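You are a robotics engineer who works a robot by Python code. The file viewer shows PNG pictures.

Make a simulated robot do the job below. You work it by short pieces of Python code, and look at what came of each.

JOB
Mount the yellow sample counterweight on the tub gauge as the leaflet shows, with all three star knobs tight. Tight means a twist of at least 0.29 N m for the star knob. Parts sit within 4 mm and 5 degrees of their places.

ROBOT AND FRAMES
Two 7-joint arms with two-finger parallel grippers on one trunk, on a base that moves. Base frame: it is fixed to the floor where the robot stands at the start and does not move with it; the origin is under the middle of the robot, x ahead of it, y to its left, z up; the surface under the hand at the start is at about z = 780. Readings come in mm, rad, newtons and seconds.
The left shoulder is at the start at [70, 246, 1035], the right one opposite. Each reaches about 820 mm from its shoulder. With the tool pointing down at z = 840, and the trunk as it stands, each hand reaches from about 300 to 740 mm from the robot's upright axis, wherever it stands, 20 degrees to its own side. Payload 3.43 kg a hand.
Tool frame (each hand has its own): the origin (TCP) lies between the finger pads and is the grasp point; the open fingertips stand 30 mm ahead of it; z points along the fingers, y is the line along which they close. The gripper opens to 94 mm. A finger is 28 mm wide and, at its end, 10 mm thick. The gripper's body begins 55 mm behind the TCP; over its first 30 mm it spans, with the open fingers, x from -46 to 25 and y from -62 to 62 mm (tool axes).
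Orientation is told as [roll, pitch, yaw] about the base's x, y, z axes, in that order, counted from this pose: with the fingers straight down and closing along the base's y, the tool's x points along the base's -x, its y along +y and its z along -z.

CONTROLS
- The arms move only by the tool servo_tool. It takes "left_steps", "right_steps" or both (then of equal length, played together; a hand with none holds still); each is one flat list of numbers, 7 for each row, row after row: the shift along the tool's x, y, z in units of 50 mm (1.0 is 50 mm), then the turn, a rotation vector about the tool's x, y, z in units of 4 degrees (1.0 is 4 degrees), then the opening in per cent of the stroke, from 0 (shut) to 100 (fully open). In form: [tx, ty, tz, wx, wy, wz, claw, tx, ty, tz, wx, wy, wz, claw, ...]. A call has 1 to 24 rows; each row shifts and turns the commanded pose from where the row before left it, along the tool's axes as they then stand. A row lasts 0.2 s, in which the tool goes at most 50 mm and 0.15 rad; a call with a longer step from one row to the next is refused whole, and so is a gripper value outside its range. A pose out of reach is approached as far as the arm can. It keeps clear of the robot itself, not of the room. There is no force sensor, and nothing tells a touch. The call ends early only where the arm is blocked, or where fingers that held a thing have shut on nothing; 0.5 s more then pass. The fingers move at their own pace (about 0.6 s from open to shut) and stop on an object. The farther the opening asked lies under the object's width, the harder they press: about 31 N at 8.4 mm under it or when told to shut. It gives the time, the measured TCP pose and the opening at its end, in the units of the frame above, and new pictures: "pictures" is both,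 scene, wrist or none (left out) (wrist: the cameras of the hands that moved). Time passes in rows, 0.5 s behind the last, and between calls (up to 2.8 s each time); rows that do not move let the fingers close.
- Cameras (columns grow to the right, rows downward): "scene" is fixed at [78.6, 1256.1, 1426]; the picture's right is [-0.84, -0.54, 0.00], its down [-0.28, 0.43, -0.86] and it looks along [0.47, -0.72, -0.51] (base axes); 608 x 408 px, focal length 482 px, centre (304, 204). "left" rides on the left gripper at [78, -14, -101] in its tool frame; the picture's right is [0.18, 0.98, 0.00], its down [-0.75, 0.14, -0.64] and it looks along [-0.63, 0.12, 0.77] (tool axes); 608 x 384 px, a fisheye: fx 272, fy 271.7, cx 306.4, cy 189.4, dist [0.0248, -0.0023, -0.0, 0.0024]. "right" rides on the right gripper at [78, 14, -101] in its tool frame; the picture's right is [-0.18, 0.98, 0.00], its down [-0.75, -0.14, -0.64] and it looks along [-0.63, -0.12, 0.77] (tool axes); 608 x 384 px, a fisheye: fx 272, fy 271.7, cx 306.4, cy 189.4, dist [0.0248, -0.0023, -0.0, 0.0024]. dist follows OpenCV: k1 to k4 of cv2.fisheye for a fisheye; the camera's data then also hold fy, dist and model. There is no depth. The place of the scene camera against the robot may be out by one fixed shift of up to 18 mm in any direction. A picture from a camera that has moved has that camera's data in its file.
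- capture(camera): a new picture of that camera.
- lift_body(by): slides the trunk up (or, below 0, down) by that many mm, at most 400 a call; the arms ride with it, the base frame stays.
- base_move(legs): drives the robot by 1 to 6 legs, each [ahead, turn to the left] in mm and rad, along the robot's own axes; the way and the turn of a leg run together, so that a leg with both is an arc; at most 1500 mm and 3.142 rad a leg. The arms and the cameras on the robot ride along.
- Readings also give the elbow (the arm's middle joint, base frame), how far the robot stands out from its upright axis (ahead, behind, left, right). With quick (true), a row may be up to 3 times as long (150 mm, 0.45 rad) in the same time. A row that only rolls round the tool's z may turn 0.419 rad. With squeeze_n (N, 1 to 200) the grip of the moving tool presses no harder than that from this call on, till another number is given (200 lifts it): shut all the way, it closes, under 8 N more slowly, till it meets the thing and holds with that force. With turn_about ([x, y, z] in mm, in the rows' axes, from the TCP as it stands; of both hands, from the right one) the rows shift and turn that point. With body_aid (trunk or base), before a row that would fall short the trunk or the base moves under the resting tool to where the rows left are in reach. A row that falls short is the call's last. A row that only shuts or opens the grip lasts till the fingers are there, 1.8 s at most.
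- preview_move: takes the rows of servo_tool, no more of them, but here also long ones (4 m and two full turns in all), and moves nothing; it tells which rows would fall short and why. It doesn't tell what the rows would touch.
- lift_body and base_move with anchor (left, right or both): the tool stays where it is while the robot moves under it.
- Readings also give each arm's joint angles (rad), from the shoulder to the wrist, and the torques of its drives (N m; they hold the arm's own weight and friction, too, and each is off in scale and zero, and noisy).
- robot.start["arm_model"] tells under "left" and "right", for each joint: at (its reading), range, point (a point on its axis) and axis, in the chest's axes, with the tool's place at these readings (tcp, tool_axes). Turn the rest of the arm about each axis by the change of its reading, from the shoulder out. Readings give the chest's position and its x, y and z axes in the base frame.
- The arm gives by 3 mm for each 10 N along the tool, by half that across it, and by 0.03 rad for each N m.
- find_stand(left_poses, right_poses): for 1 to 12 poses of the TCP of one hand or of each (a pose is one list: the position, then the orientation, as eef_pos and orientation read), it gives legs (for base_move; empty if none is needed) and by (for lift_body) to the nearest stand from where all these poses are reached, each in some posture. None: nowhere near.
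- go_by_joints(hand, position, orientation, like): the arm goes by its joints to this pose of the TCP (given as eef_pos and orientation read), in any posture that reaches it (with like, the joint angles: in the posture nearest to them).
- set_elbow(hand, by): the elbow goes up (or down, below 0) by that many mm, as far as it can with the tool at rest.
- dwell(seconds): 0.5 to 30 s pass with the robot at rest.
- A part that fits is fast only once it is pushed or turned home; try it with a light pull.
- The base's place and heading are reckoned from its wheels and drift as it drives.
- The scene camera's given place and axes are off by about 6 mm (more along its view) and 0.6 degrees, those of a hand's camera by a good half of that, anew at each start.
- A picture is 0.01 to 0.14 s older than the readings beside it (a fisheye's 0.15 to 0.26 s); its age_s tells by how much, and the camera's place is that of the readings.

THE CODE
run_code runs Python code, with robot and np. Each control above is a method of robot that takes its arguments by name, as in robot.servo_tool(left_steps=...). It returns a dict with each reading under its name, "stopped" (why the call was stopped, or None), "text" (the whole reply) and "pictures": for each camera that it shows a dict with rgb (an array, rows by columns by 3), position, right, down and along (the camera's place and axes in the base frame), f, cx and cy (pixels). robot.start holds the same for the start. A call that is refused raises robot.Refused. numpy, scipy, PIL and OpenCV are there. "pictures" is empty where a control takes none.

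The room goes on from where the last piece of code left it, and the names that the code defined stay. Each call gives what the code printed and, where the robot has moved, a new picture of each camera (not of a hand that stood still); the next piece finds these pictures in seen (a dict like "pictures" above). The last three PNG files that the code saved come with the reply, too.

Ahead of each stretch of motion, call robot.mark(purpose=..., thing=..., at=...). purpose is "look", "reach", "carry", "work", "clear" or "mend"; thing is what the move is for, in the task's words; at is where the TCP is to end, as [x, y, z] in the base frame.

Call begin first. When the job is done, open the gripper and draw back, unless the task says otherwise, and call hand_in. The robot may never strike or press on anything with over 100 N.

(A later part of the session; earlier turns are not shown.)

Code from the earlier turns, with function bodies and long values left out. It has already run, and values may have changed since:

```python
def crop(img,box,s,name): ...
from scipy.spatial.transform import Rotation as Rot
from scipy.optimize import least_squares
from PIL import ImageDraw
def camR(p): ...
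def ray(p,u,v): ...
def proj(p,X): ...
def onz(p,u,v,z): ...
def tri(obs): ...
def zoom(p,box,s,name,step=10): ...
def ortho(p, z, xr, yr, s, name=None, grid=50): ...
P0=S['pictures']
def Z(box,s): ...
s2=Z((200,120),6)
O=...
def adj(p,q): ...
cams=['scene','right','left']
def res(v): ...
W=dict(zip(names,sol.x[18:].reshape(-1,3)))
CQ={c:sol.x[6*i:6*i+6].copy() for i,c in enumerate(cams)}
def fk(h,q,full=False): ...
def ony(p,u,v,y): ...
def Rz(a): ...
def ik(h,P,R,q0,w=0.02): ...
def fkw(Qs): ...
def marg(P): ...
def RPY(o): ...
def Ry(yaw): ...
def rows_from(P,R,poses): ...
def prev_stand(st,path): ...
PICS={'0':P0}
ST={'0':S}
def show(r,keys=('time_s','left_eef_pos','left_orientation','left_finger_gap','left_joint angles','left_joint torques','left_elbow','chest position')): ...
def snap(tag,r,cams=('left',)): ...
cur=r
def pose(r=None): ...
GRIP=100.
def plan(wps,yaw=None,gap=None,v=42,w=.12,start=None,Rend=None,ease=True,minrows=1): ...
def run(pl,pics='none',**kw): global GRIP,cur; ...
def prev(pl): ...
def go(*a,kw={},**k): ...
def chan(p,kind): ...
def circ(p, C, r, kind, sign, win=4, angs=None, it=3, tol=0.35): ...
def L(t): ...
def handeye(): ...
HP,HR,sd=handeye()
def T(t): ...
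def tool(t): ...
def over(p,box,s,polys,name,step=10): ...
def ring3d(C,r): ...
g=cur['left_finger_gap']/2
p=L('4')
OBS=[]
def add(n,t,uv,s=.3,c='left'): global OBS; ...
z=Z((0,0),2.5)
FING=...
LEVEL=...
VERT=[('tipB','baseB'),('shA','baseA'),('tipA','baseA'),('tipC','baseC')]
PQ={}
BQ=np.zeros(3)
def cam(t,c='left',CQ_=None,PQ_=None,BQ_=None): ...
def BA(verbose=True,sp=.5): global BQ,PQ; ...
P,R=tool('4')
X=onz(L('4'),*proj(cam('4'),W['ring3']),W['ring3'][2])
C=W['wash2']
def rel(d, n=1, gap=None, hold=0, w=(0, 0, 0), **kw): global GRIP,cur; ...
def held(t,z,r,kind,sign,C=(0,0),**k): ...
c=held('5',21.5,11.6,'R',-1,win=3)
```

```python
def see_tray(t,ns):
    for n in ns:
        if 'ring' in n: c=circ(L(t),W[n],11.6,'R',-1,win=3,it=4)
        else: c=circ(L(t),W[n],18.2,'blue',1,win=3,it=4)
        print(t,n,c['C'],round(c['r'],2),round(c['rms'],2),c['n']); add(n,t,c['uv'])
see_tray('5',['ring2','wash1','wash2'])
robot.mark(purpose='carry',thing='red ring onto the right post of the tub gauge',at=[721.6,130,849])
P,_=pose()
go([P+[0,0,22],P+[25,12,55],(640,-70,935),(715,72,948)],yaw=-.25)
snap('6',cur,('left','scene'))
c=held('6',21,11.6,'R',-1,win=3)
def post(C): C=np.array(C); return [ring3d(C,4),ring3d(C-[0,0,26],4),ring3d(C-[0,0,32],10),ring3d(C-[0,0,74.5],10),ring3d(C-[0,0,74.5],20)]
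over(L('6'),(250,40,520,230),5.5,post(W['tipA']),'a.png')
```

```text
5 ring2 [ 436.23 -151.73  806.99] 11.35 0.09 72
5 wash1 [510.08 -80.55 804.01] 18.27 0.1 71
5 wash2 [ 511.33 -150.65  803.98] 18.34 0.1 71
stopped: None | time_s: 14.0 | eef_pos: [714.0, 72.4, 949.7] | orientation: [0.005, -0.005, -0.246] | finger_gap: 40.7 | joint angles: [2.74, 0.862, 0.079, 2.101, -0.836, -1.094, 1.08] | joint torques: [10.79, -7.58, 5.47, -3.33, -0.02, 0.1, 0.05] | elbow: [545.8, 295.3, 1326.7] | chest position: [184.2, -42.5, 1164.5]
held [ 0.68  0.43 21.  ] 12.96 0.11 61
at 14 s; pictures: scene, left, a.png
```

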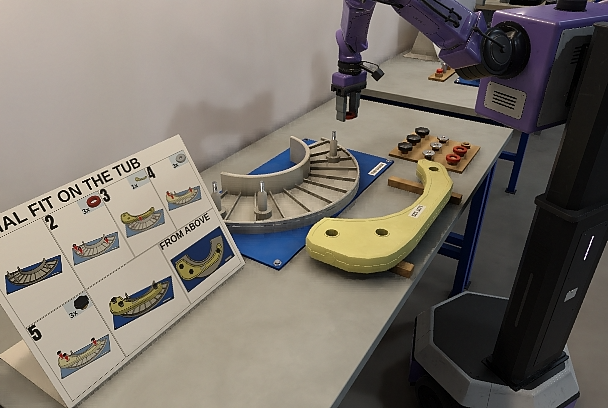

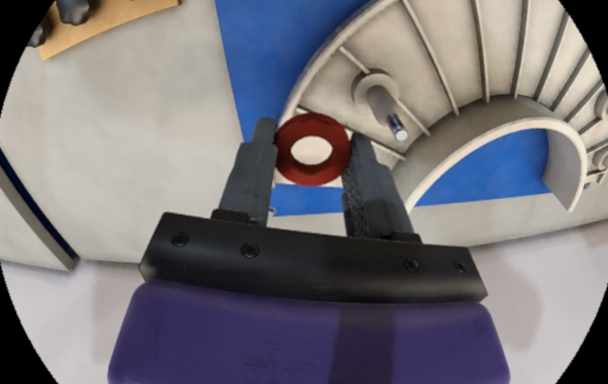

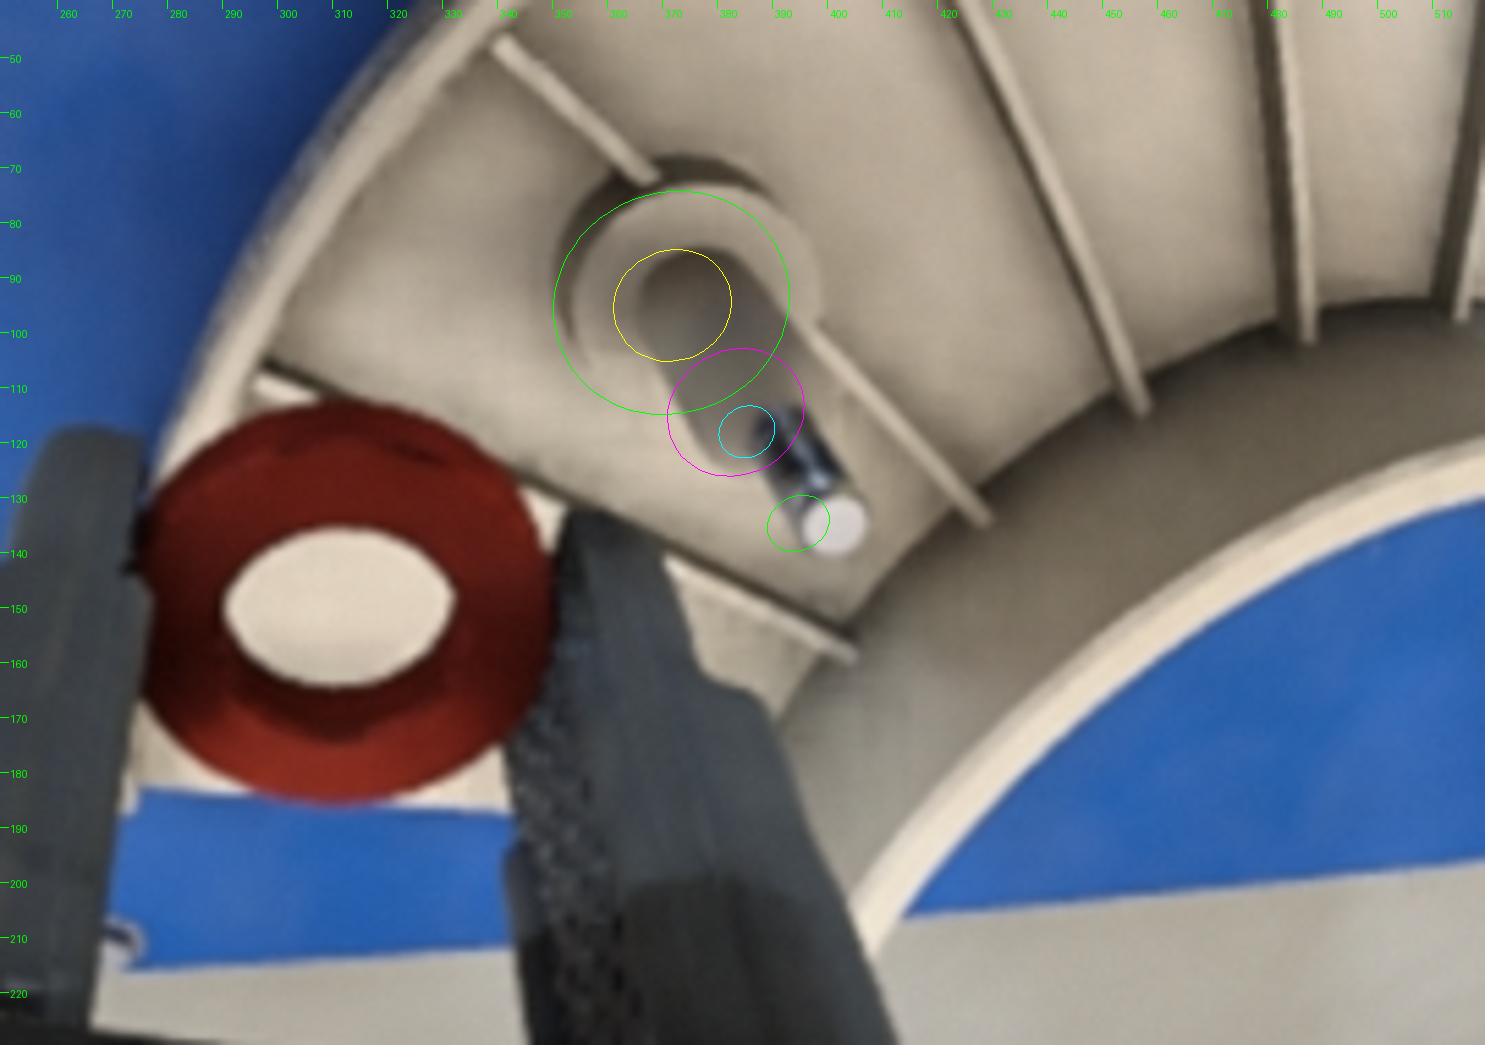

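```python
z=Z((250,40),5.5)
c=circ(L('6'),onz(L('6'),*z(835,525),895),4,'gray',1,win=1.5,tol=.2); print(c['C'],c['r'],c['uv'],z(835,525))
add('tipA','6',z(835,525),.3); add('baseA','6',z(697,302),.6)
BA(sp=.9)
for v in PQ: print(v,PQ[v]*[1,1,1,1e3,1e3,1e3])
X=onz(L('6'),*z(835,525),W['tipA'][2]); print(X)
```

```text
[721.56 134.64 895.  ] 4.028166751380902 [401.34 135.01] (401.3181818181818, 134.95454545454544)
cost 50.3 n 173 left [-1.69  0.09 -1.22 -0.13  0.24  0.09] base [ 3.17  1.57 -0.39]
baseA [720.58 132.19 820.51] | baseB [708.44 487.08 820.54] | hA [438.14  88.   838.24] | hB [425.75 442.87 838.26] | hC [513.46 503.79 838.28] | knob1 [582.62 -75.25 810.74] | knob2 [ 584.32 -150.04  810.75] | knob3 [ 584.43 -226.04  810.74] | ring1 [433.87 -82.36 807.02] | ring2 [ 435.05 -152.6   807.02] | ring3 [ 436.46 -223.06  807.05] | scr1 [599.98   3.16 786.42] | scr2 [589.53 595.6  786.44] | shA [720.58 132.17 869.06] | tc1 [393.7  -48.17 785.32] | tc2 [ 397.6  -257.71  785.38] | tc3 [621.76 -44.33 785.34] | tipA [720.61 132.22 895.7 ] | tipB [708.43 487.08 895.72] | tipC [796.31 547.78 895.67] | wall [863.57 449.64 860.46] | wash1 [508.97 -81.24 803.92] | wash2 [ 510.05 -151.4   803.91] | wash3 [ 511.12 -221.61  803.88] | wc [557.25 457.15 838.13] | 
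  big ('tipA', '1', 'left') [-0.61  1.75]
('0', 'left') [-0.17  0.7  -0.67 -0.33 -0.63 -0.74]
('0', 'right') [0.16 0.04 0.02 0.07 0.25 0.01]
('1', 'left') [ 0.09  0.01 -0.05 -0.22 -0.14  0.45]
('2', 'left') [ 0.92 -0.71 -1.4   0.86  1.48  0.25]
('3', 'left') [ 0.85  1.25  0.15 -0.49  0.7  -0.62]
('4', 'left') [ 0.68 -1.    0.37  0.21 -0.16  0.56]
('5', 'left') [-1.13 -0.3   0.27  0.12 -0.26  0.07]
('6', 'left') [-1.77 -0.31  0.6  -0.03 -0.41 -0.08]
[721.   134.43 895.7 ]
at 14 s; pictures: none, as the robot has not moved
```

```python
def hover(X,off,yaw,t,via=[],**k):
    R=Ry(yaw); return go(list(via)+[np.array(X)-R@np.array(off,float)],yaw=yaw,start=tool(t),**k)
hover(X,(.6,.4,35),-.25,'6',via=[X+[-1,-14,42]],v=30)
snap('7',cur)
P,R=tool('7'); print(P,R.T@(X-P))
over(L('7'),(250,70,380,200),9,post(X),'a.png')
```

```text
stopped: None | time_s: 15.3 | eef_pos: [724.5, 133.3, 930.4] | orientation: [0.002, -0.002, -0.254] | finger_gap: 40.7 | joint angles: [2.871, 0.986, -0.134, 2.079, -0.916, -1.11, 0.948] | joint torques: [9.44, -9.07, 5.77, -2.28, -0.02, 0.11, 0.0] | elbow: [528.8, 332.5, 1305.4] | chest position: [184.5, -42.7, 1163.9]
[723.7  132.21 930.02] [ 3.19  1.46 34.33]
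at 15 s; pictures: scene, left, a.png
```

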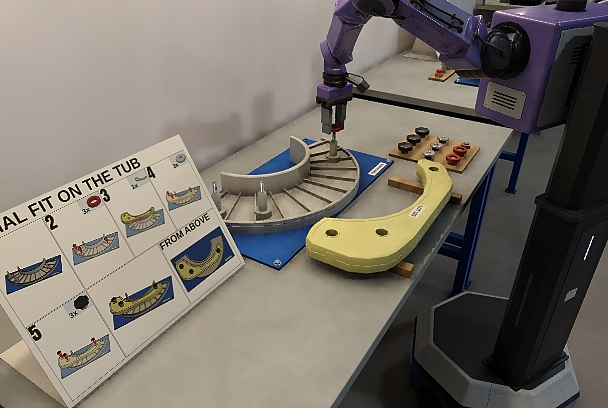

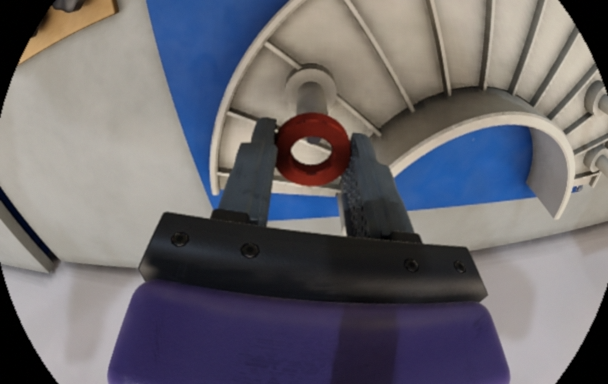

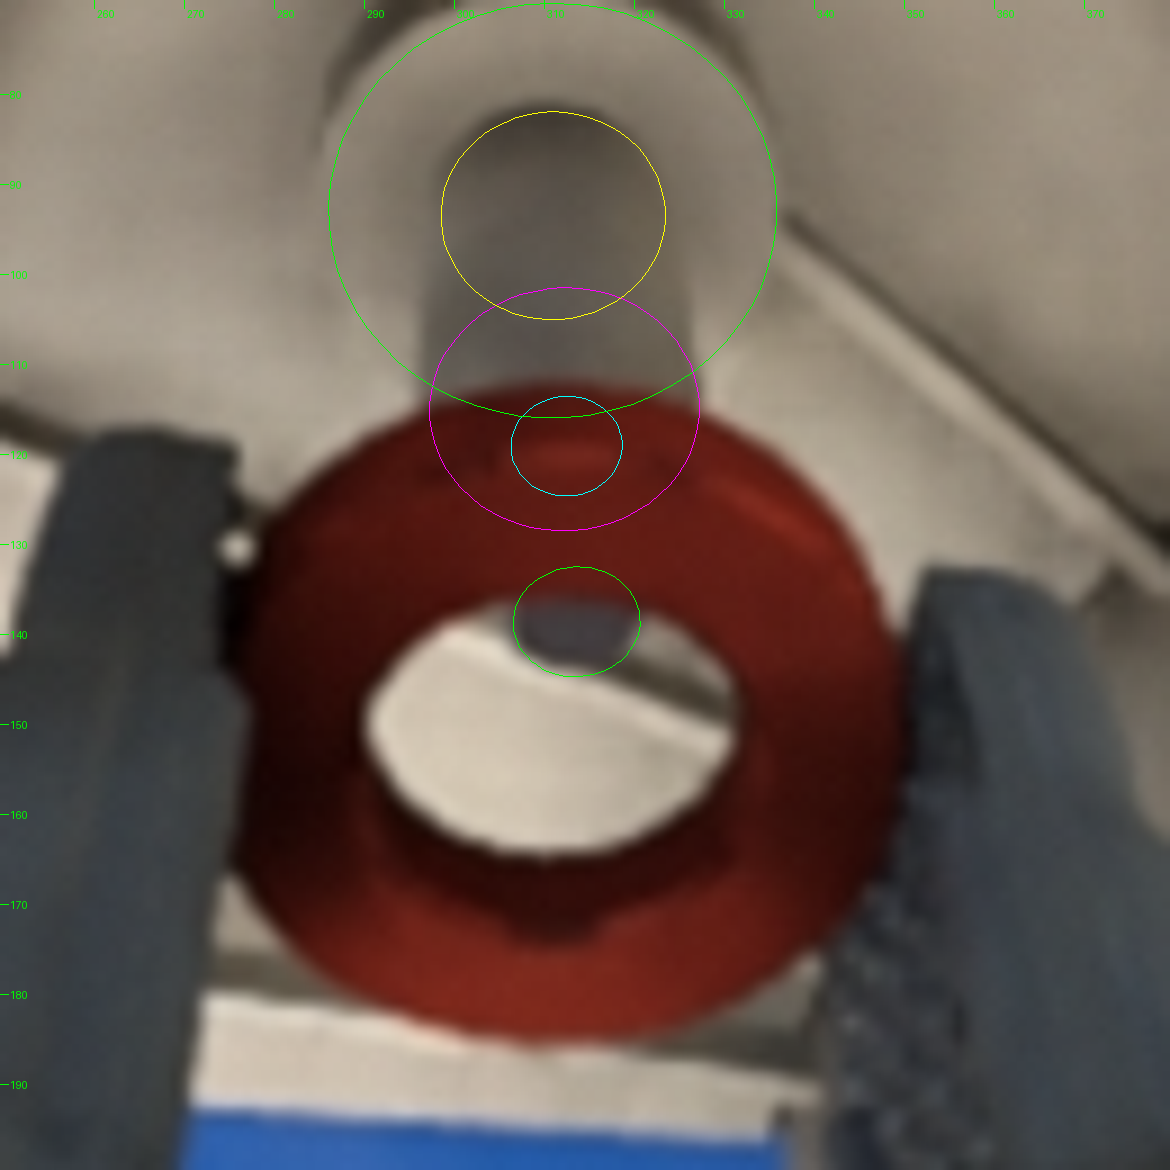

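```python
z=Z((250,70),9); add('tipA','7',z(573,613),.4); add('baseA','7',z(548,209),.5)
print(tool('6')[0],tool('3')[0],tool('2')[0])
rel((3,.7,24),2)
snap('8',cur)
P,R=tool('8'); print(P,R.T@(X-P))
over(L('8'),(250,70,380,210),8,post(X),'a.png')
```

```text
[712.1   72.59 951.19] [ 478.48 -219.89  936.14] [ 674.57  -43.71 1239.3 ]
stopped: None | time_s: 16.2 | eef_pos: [721.1, 134.9, 906.4] | orientation: [0.002, 0.0, -0.254] | finger_gap: 40.7 | joint angles: [2.796, 1.014, -0.12, 2.073, -0.995, -1.059, 0.963] | joint torques: [8.78, -9.19, 5.93, -2.23, 0.01, -0.07, 0.05] | elbow: [539.6, 330.3, 1297.3] | chest position: [184.5, -43.9, 1164.2]
[720.65 135.32 905.56] [-0.56 -0.79  9.86]
at 16 s; pictures: scene, left, a.png
```

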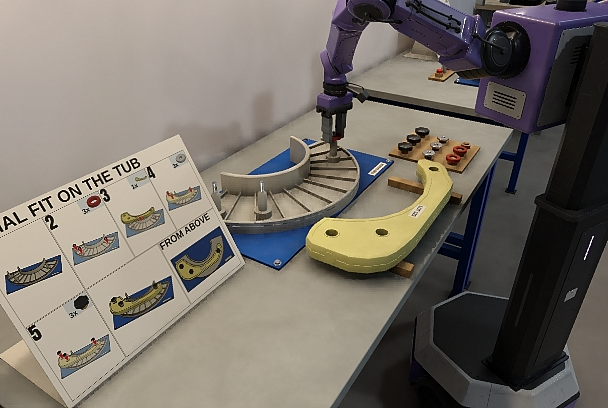

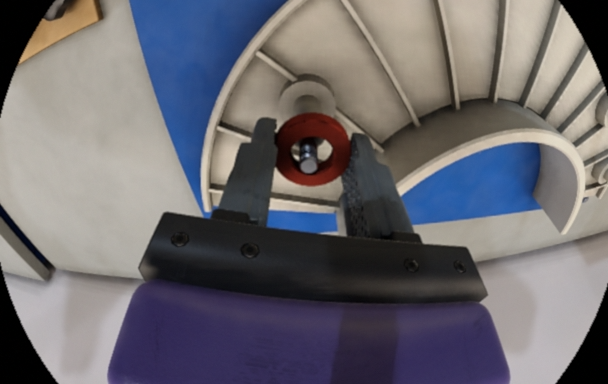

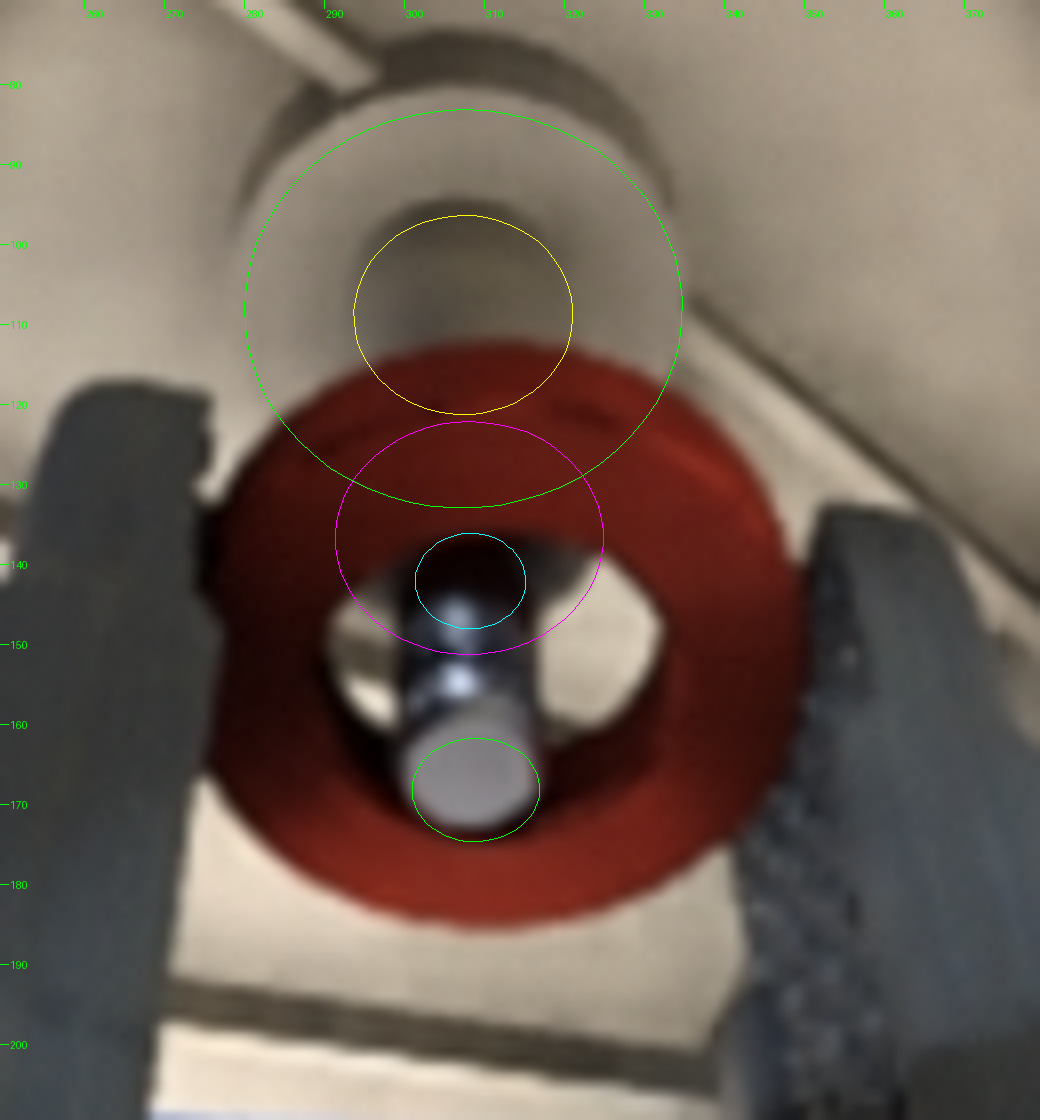

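```python
z=Z((250,70),8); add('tipA','8',z(470,775),.4); add('baseA','8',z(460,297),.6)
def seq(steps,**kw):
    # steps: (dx,dy,dz[,wz[,gap]]) per row, tool axes
    global cur,GRIP
    rows=[]
    for s in steps:
        if len(s)>4 and s[4] is not None: GRIP=min(100,s[4]/.94)
        rows+=[s[0]/50,s[1]/50,s[2]/50,0,0,(s[3] if len(s)>3 else 0)/np.radians(4),GRIP]
    cur=robot.servo_tool(left_steps=[float(x) for x in rows],**kw); show(cur)
    if cur['stopped'] or 'short' in cur['text']: print(cur['text'])
    return cur
seq([(0,-1.4,4),(0,0,6),(0,0,8),(0,0,14),(0,0,14),(0,0,9.5)])
snap('9',cur,('left','scene'))
P,R=tool('9'); print(P,R.T@(X-P))
over(L('9'),(250,90,380,250),7,post(X),'a.png')
zoom(PICS['9']['scene'],(305,115,365,175),14,'b.png')
```

```text
stopped: None | time_s: 18.1 | eef_pos: [721.9, 133.3, 868.0] | orientation: [0.0, -0.002, -0.254] | finger_gap: 38.6 | joint angles: [2.608, 1.04, -0.035, 2.018, -1.086, -0.977, 0.969] | joint torques: [-4.57, -2.07, -3.48, 1.95, 0.31, 0.79, -0.16] | elbow: [557.8, 325.0, 1274.3] | chest position: [179.4, -43.5, 1164.2]
[721.38 132.73 868.52] [  0.81   1.58 -27.17]
at 18 s; pictures: scene, right, left, a.png, b.png
```

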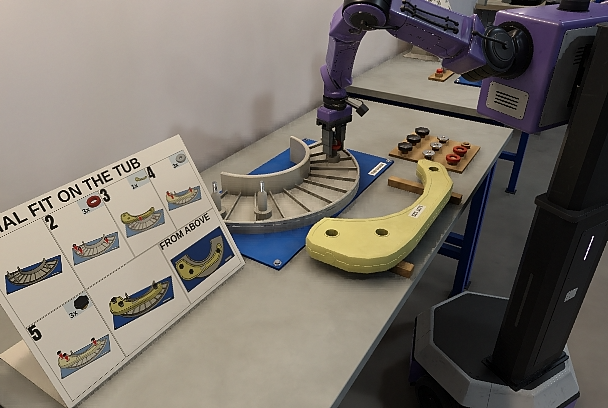

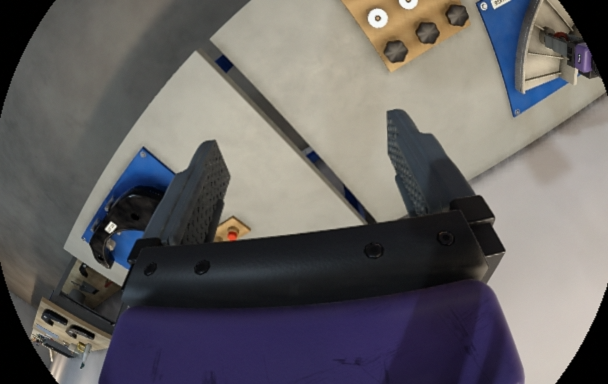

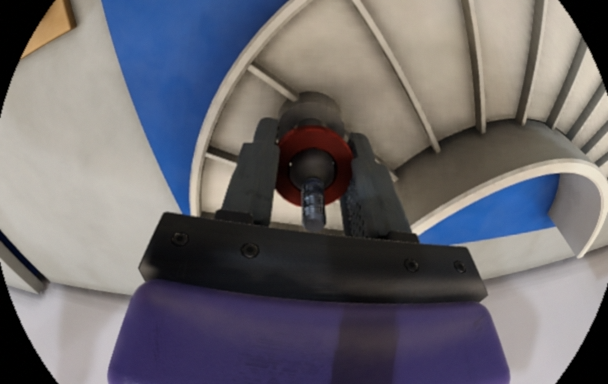

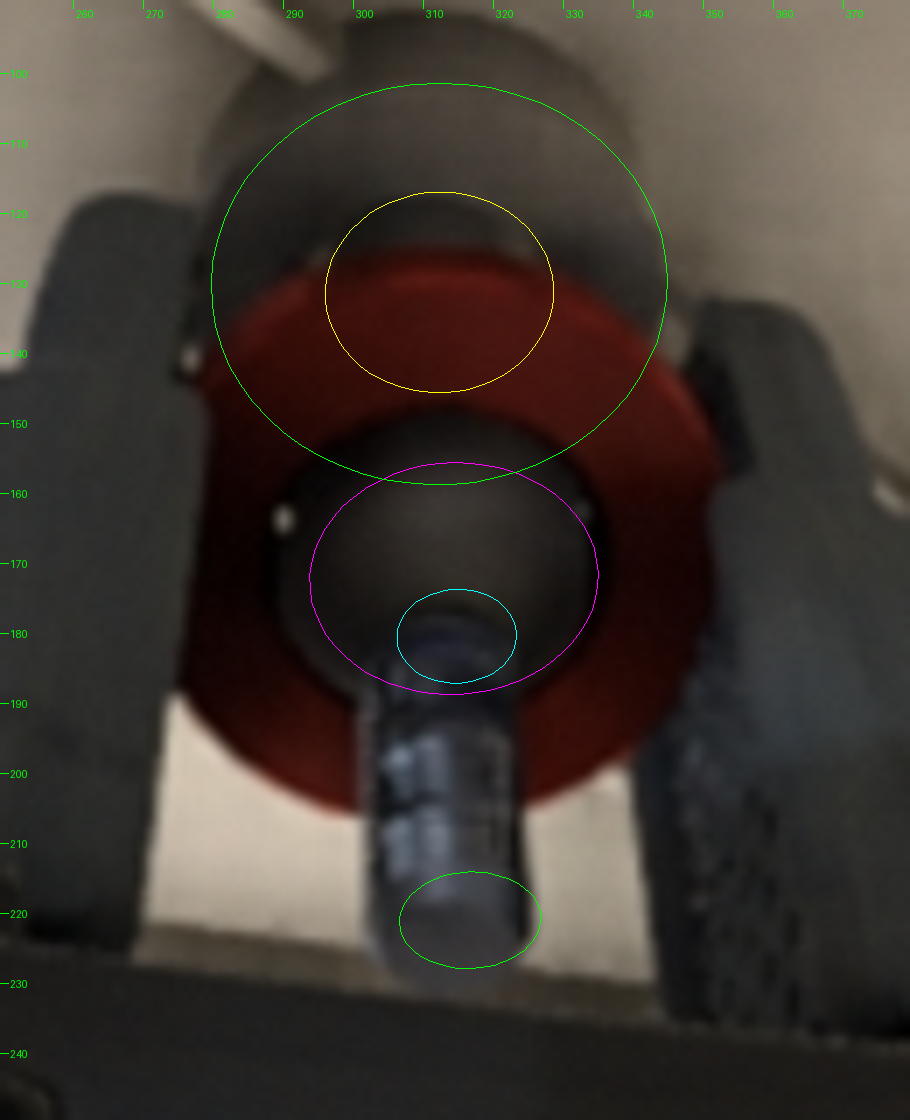

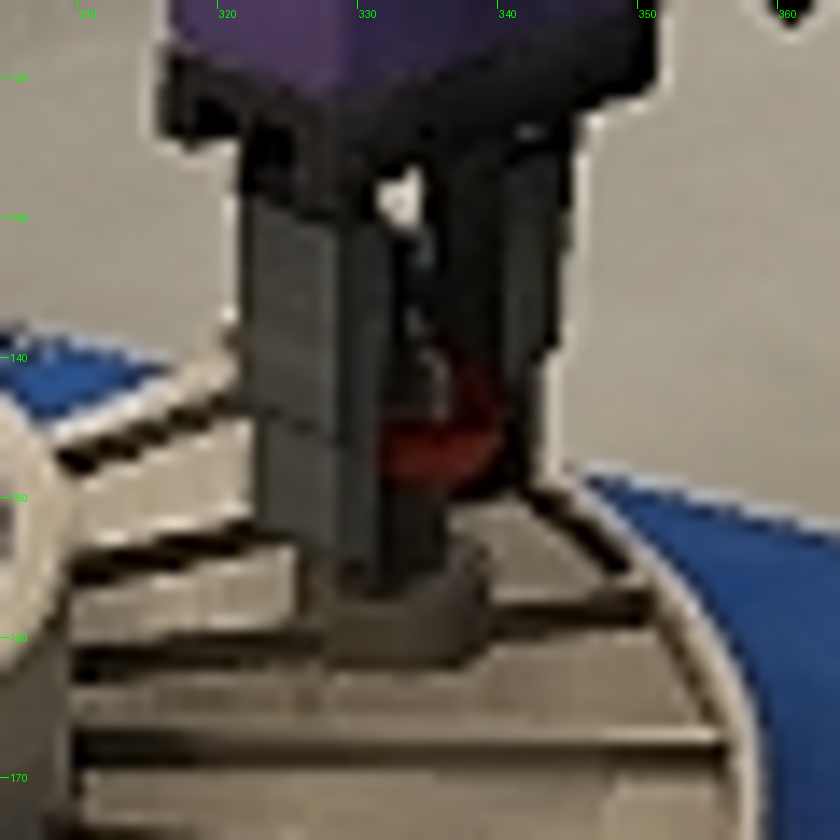

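```python
def force(r,ref):
    q=r['left_joint angles']; Tt,RR,pts,axs=fk('left',q,True)
    J=np.vstack([np.cross(axs,(Tt-pts)/1000).T,axs.T]); dt=np.array(r['left_joint torques'])-ref['left_joint torques']
    return np.linalg.lstsq(J.T,-dt,rcond=None)[0]
print('wrench on hand (chest axes)',force(ST['9'],ST['8']))
robot.mark(purpose='mend',thing='red ring tilted on the post',at=[721,134,872])
seq([(0,0,-10),(0,0,-9)])
snap('10',cur,('left','scene'))
P,R=tool('10'); print(P,R.T@(X-P),force(cur,ST['8']))
def bright(p,g=.6):
    p=dict(p); p['rgb']=(255*(p['rgb']/255.)**g).astype(np.uint8); return p
over(bright(L('10')),(250,90,380,250),7,post(X),'a.png')
zoom(bright(PICS['10']['scene']),(305,115,365,175),14,'b.png')
```

```text
wrench on hand (chest axes) [ 2.93 -0.05 41.18  1.56  1.28  0.38]
stopped: None | time_s: 19.2 | eef_pos: [722.0, 133.4, 868.2] | orientation: [0.001, 0.004, -0.252] | finger_gap: 38.6 | joint angles: [2.635, 1.028, -0.058, 2.037, -1.08, -0.972, 0.976] | joint torques: [8.97, -9.12, 4.38, -1.27, 0.03, -0.32, -0.08] | elbow: [556.9, 322.7, 1278.1] | chest position: [184.8, -43.7, 1163.4]
[721.2  133.75 868.04] [  0.46   0.55 -27.66] [11.99 -3.53 -5.49  0.47  1.93  0.05]
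at 19 s; pictures: scene, right, a.png, b.png
```

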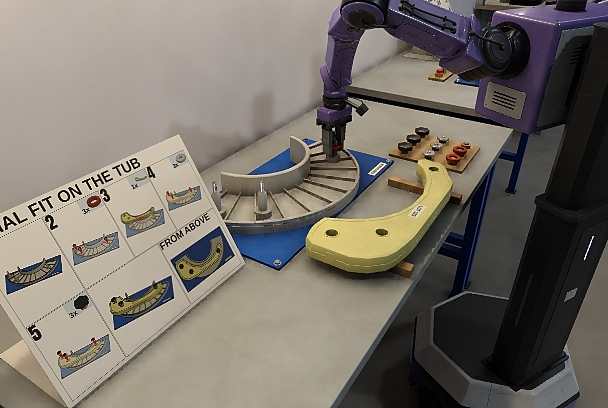

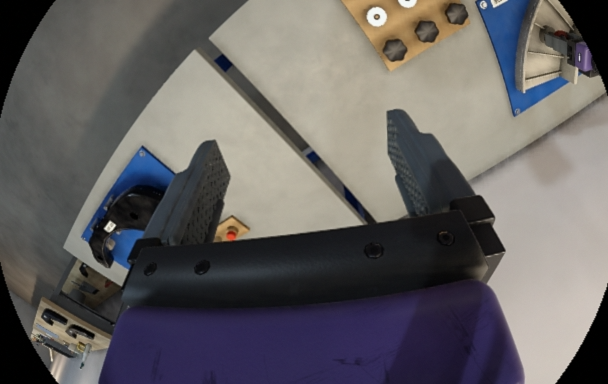

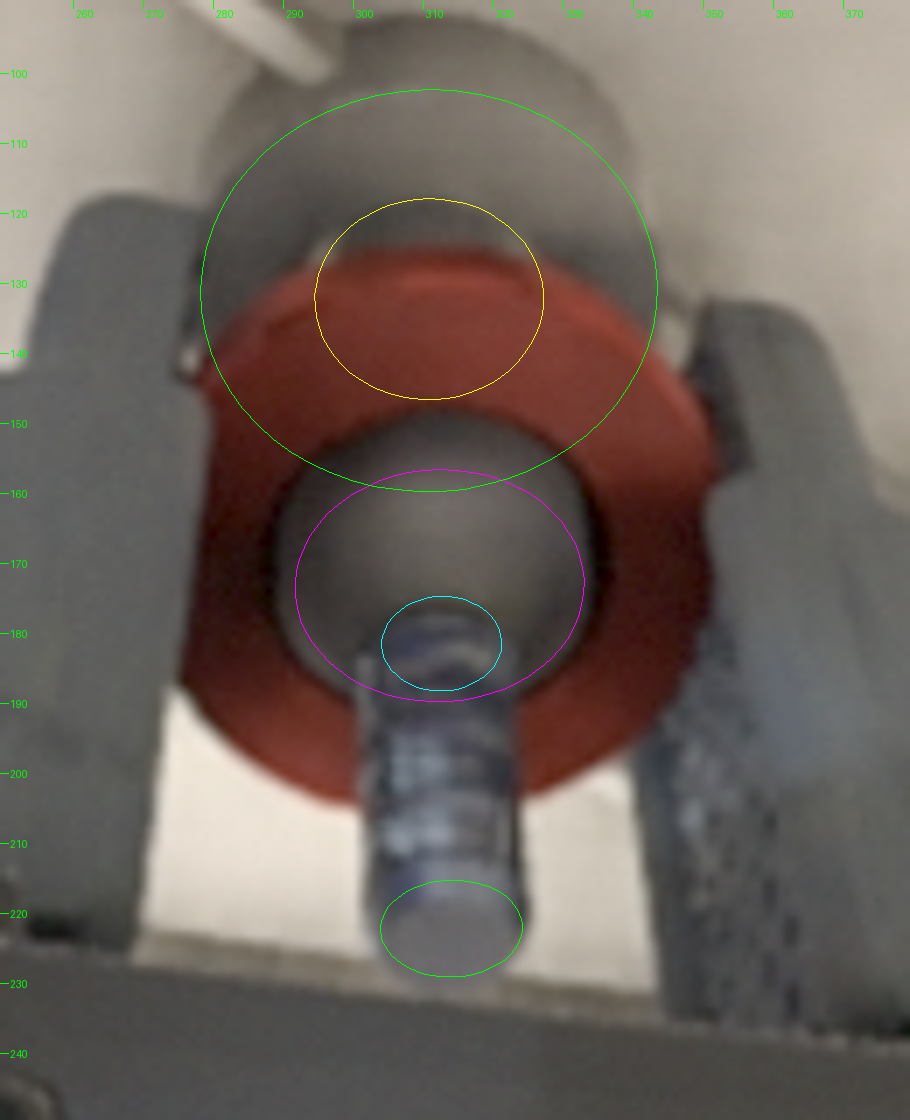

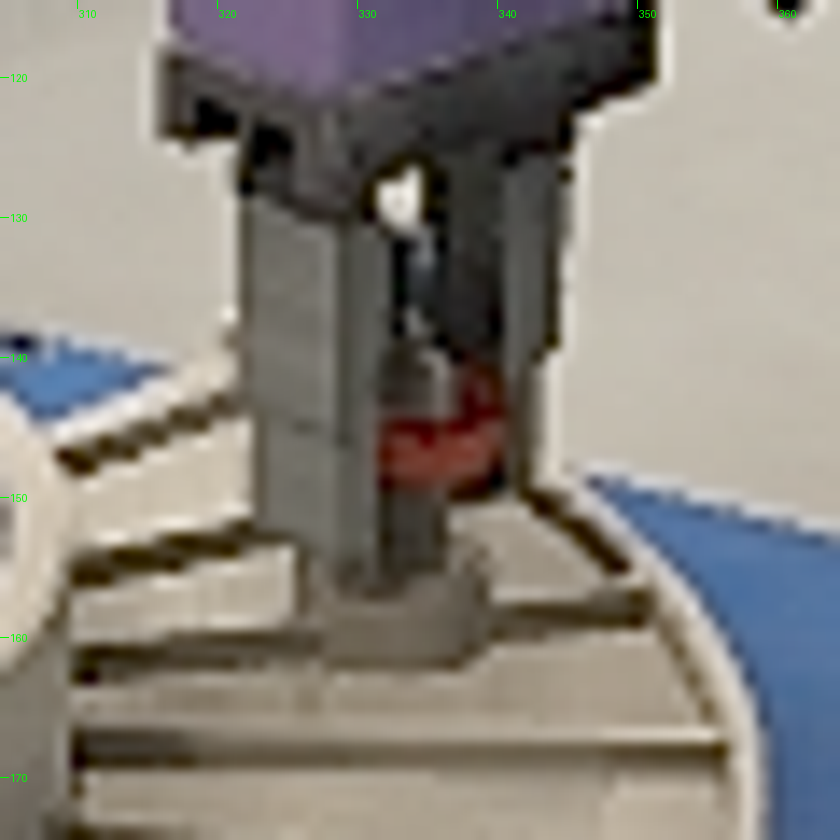

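```python
z=Z((250,90),7); p=T('10')
outer_top=[(440,274),(370,285),(520,283),(300,320),(180,690),(230,745),(290,785),(345,802),(530,803),(580,783),(630,750)]
outer_bot=[(440,245),(370,252),(520,253),(280,290),(230,335),(600,283),(660,335)]
inner=[(445,409),(370,428),(310,478),(270,560),(290,650),(340,700),(520,420),(585,475),(615,560),(595,650),(540,702)]
def ringfit(p,sets,x0):
    def f(v):
        Rr=Rot.from_rotvec([v[3],v[4],0]).as_matrix(); r=[]
        for pts,rad,dz in sets:
            for uv in pts:
                o=Rr.T@(p['position']-v[:3]); d=Rr.T@ray(p,*uv); q=o+d*(dz-o[2])/d[2]; r.append(np.hypot(*q[:2])-rad)
        return r+[v[3]*10]
    s=least_squares(f,x0); return s.x,np.round(s.fun,1)
print(ringfit(p,[([z(*a) for a in outer_top],20.8,0),([z(*a) for a in outer_bot],20.8,8),([z(*a) for a in inner],11.8,0)],[0,0,8,0,0]))
z7=Z((250,70),9)
print(ringfit(p,[([z7(*a) for a in [(545,1048),(430,1030),(330,985),(240,880),(660,1025),(760,970)]],20.8,0),([z7(*a) for a in [(555,381),(400,412),(290,497),(720,418),(830,505),(880,600)]],20.8,8),([z7(*a) for a in [(490,606),(420,645),(375,700),(640,610),(700,650)]],11.8,0),([z7(*a) for a in [(550,856),(470,843),(400,795),(640,840),(710,785)]],11.8,8)],[0,0,21,0,0]))
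# post width in picture 7 and 6
P,R=tool('7')
for a,b,zz in [((421,380),(699,380),859),((428,290),(690,290),838)]:
    print(np.linalg.norm(onz(L('7'),*z7(*a),zz)-onz(L('7'),*z7(*b),zz)))
zoom(bright(PICS['6']['left'],.9),(345,60,420,150),12,'a.png')
zoom(P0['scene'],(240,172,285,225),20,'b.png')
```

```text
(array([ 2.46,  0.61,  3.96,  0.01, -0.16]), array([ 0.4,  0.4,  0.3, -0.2, -0. , -0.2, -0.2, -0.5, -0.3, -0.3, -0.5, -0.2, -0. , -0.1, -0.1, -0.4,  0.1, -0.1,  0.1,  0. , -0.2,  0.2,  0.6,  0.8,  0.2,
       -0.2, -0.2,  0.7,  0.9,  0.1]))
(array([ 1.56,  0.2 , 19.27,  0.03,  0.  ]), array([ 0.3,  0.2,  0.2, -0.4, -0.2, -0.9,  0.4,  0.4, -0.1,  0.2,  0.1,  0.1, -0.1, -0.2, -0.2, -0.2, -0.5,  0. ,  0. , -0.1,  0.4,  0.2,  0.3]))
21.043276767457666
21.819185158839762
at 19 s; pictures: a.png, b.png
```

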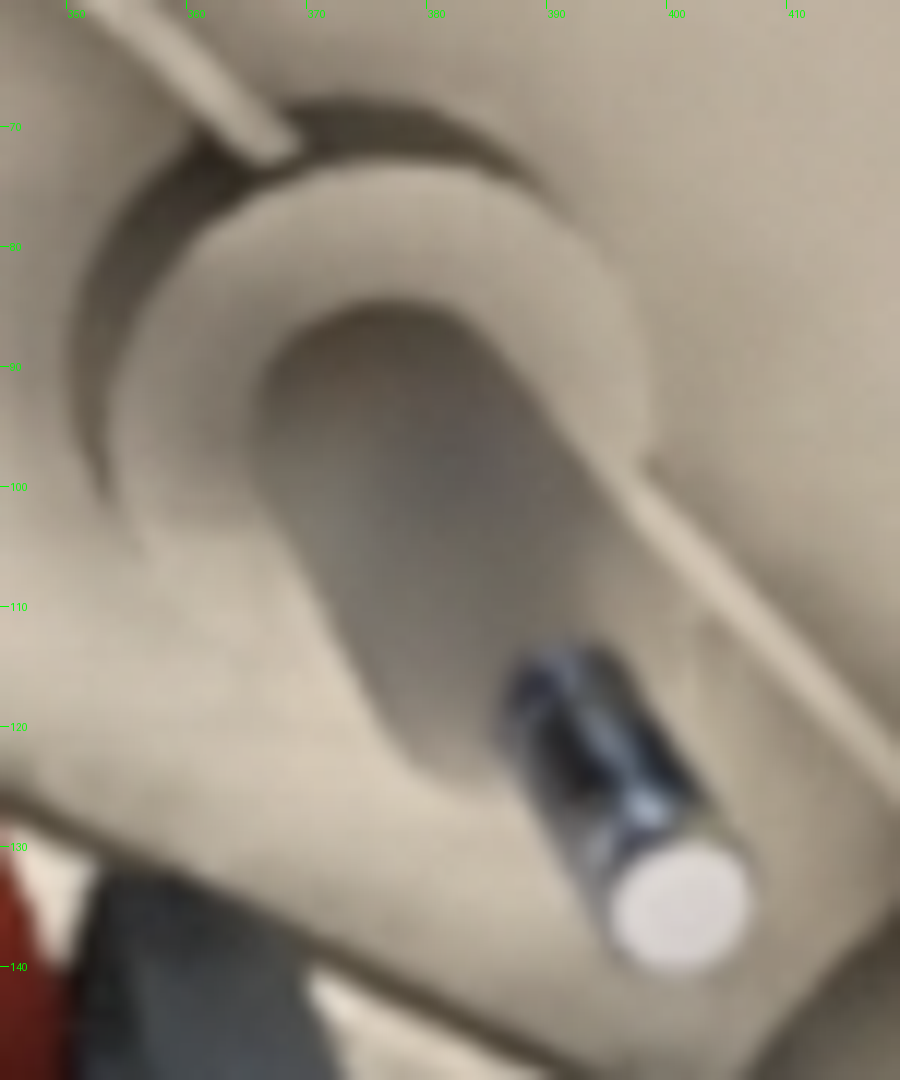

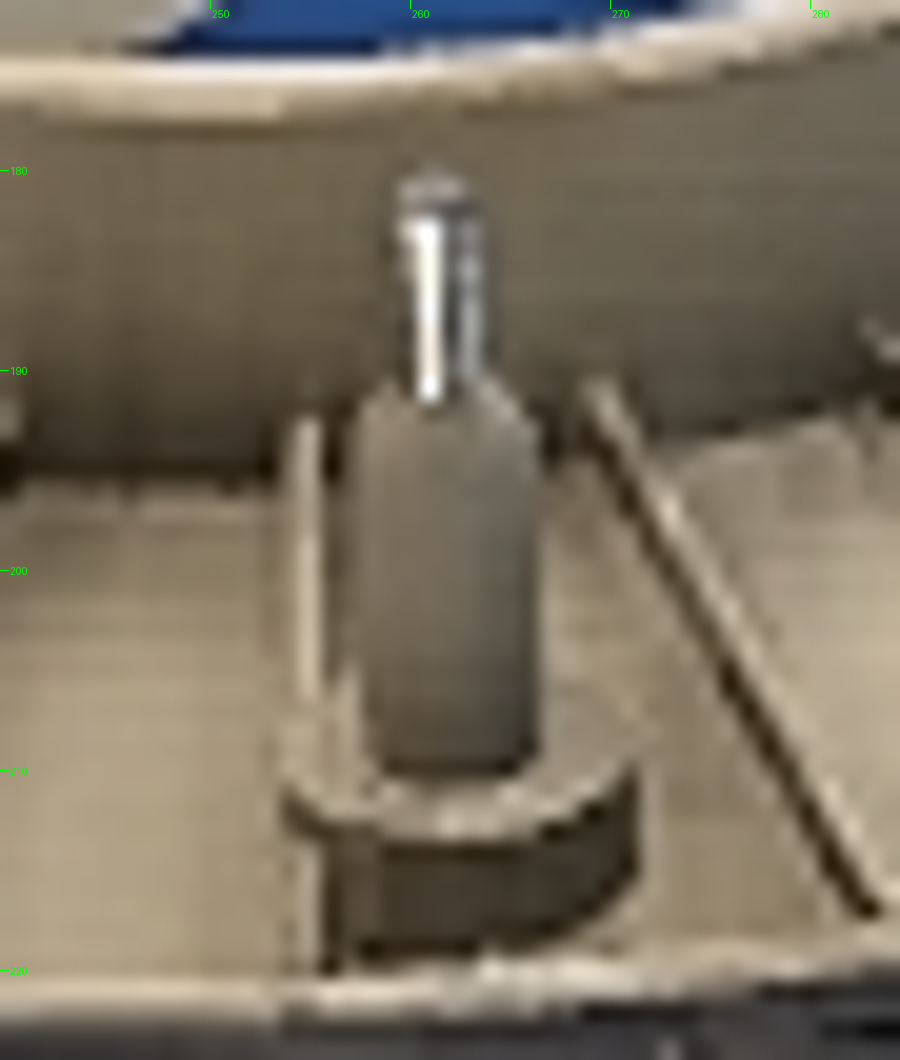

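```python
rel((0,0,0),2,w=(0,.15,0),turn_about=[1.5,0,9])
snap('11',cur,('left','scene'))
P,R=tool('11'); print(P,R.T@(X-P),force(cur,ST['10']))
over(bright(L('11')),(250,90,380,250),7,post(X),'a.png')
zoom(bright(PICS['11']['scene']),(305,115,365,175),14,'b.png')
```

```text
stopped: None | time_s: 20.2 | eef_pos: [722.0, 133.5, 867.2] | orientation: [0.0, 0.155, -0.251] | finger_gap: 38.8 | joint angles: [2.498, 1.004, 0.072, 1.916, -0.853, -1.134, 0.897] | joint torques: [10.61, -7.46, 5.38, -2.87, 0.18, -0.18, -0.1] | elbow: [572.6, 309.0, 1271.5] | chest position: [184.6, -43.2, 1163.8]
[722.62 133.12 868.42] [  6.07   0.85 -26.66] [-0.59 -6.14 -3.46  2.32  0.39  0.07]
at 20 s; pictures: scene, left, a.png, b.png
```

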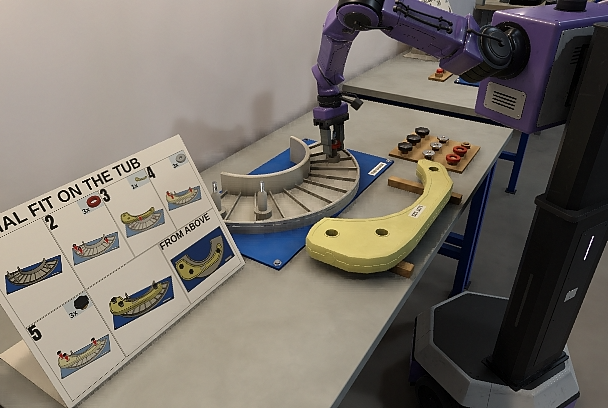

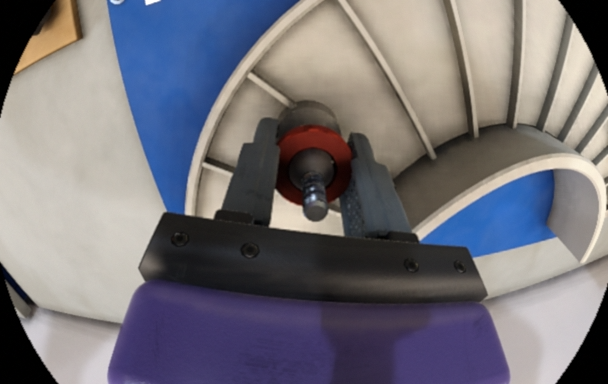

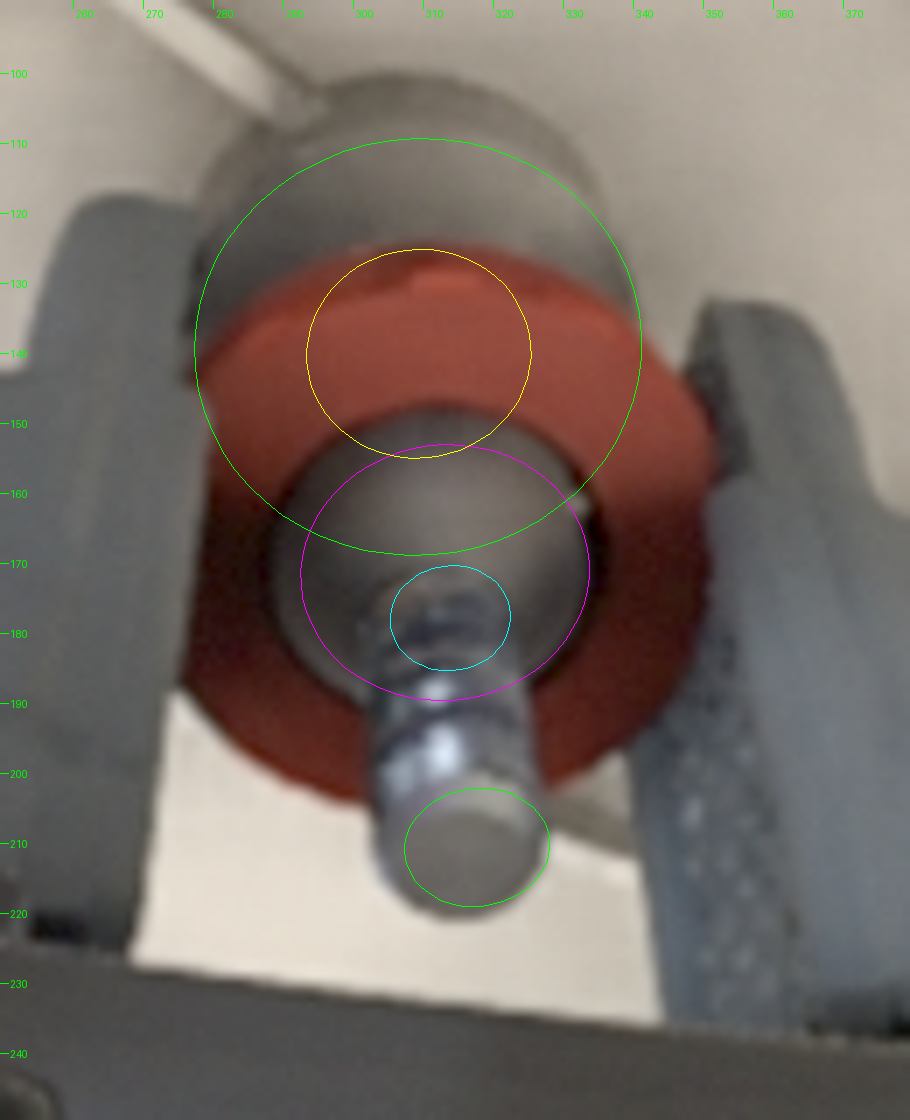

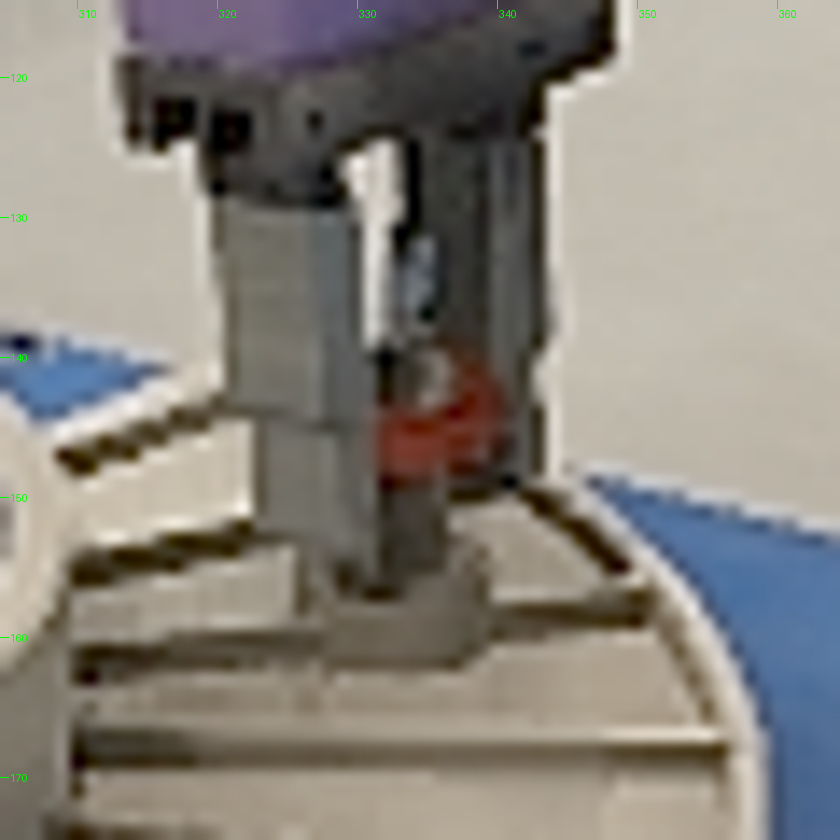

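```python
P,R=pose()
rel(R.T@np.array([0,0,-8.]),2)
snap('12',cur,('left','scene'))
P,R=tool('12'); print(P,R.T@(X-P),force(cur,ST['11']))
over(bright(L('12')),(250,90,380,250),7,post(X),'a.png')
```

```text
stopped: None | time_s: 21.1 | eef_pos: [723.6, 133.7, 861.2] | orientation: [-0.002, 0.155, -0.251] | finger_gap: 38.8 | joint angles: [2.464, 1.002, 0.08, 1.908, -0.866, -1.112, 0.89] | joint torques: [10.25, -8.03, 5.82, -2.29, -0.08, 0.02, -0.05] | elbow: [576.1, 306.0, 1266.6] | chest position: [184.7, -43.2, 1163.8]
[722.21 132.93 859.21] [  7.13   1.07 -35.81] [-1.31  3.63  2.54 -0.98  0.08  0.06]
at 21 s; pictures: scene, left, a.png
```

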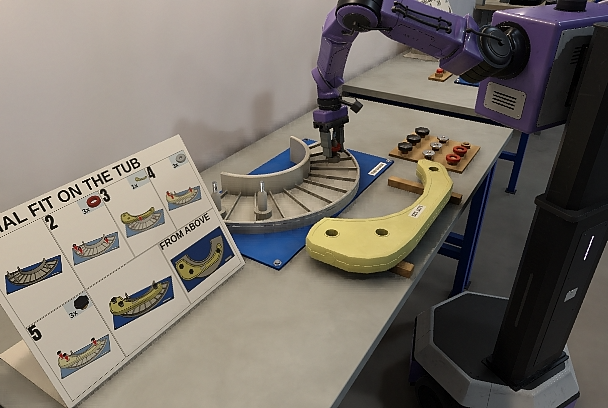

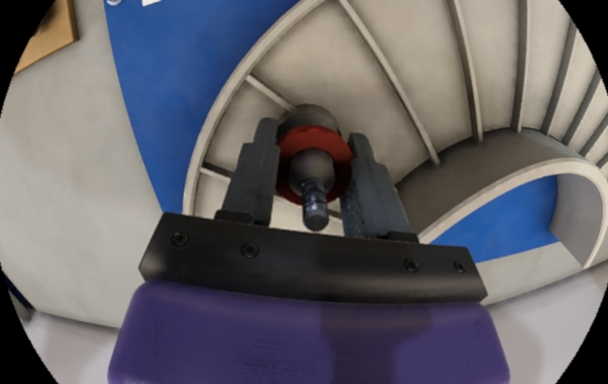

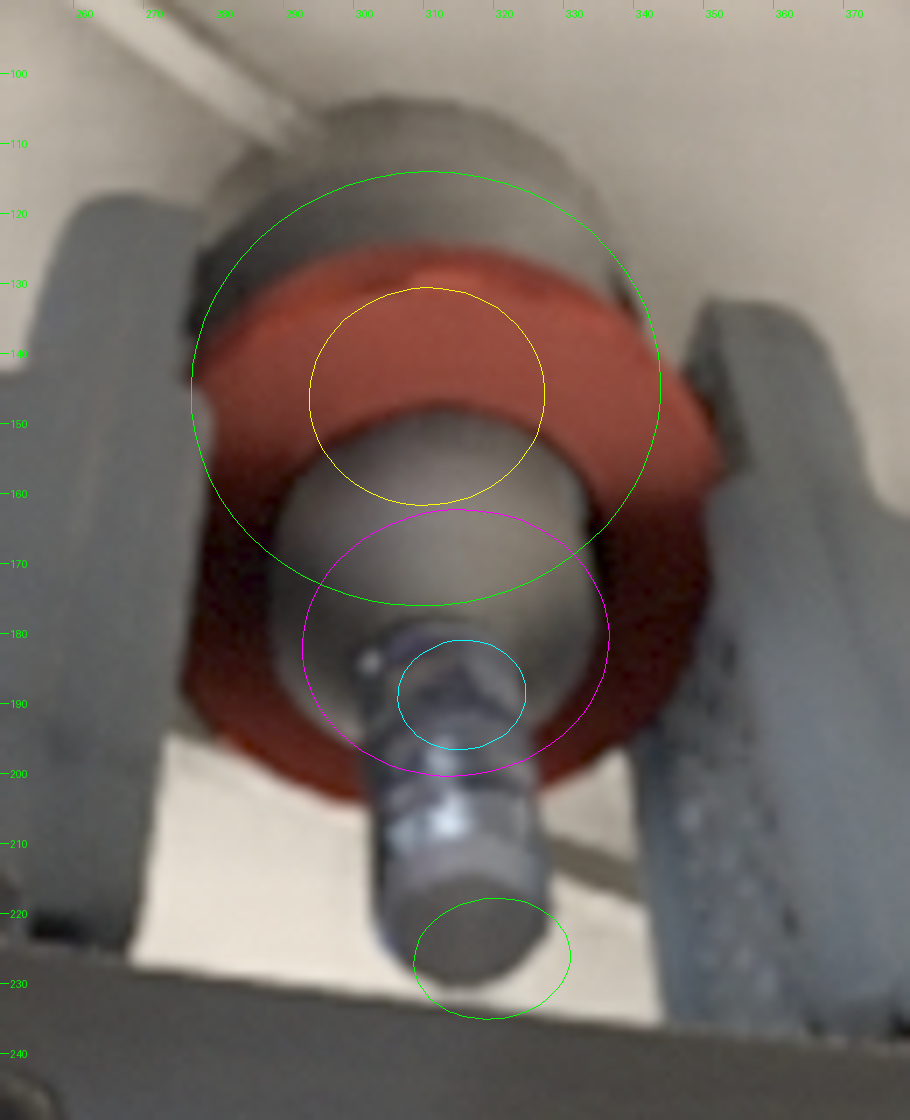

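```python
P,R=pose()
rel(R.T@np.array([0,0,-5.]),1,gap=62)
snap('13',cur,('left','scene'))
over(bright(L('13')),(250,90,380,250),7,post(X),'a.png')
zoom(bright(PICS['13']['scene']),(305,115,365,175),14,'b.png')
```

```text
stopped: None | time_s: 21.7 | eef_pos: [724.6, 132.8, 855.8] | orientation: [0.0, 0.155, -0.251] | finger_gap: 62.4 | joint angles: [2.445, 1.0, 0.087, 1.902, -0.873, -1.1, 0.887] | joint torques: [10.24, -8.17, 5.52, -2.35, 0.05, -0.01, -0.06] | elbow: [576.0, 307.8, 1266.5] | chest position: [184.8, -43.2, 1163.8]
at 22 s; pictures: scene, left, a.png, b.png
```

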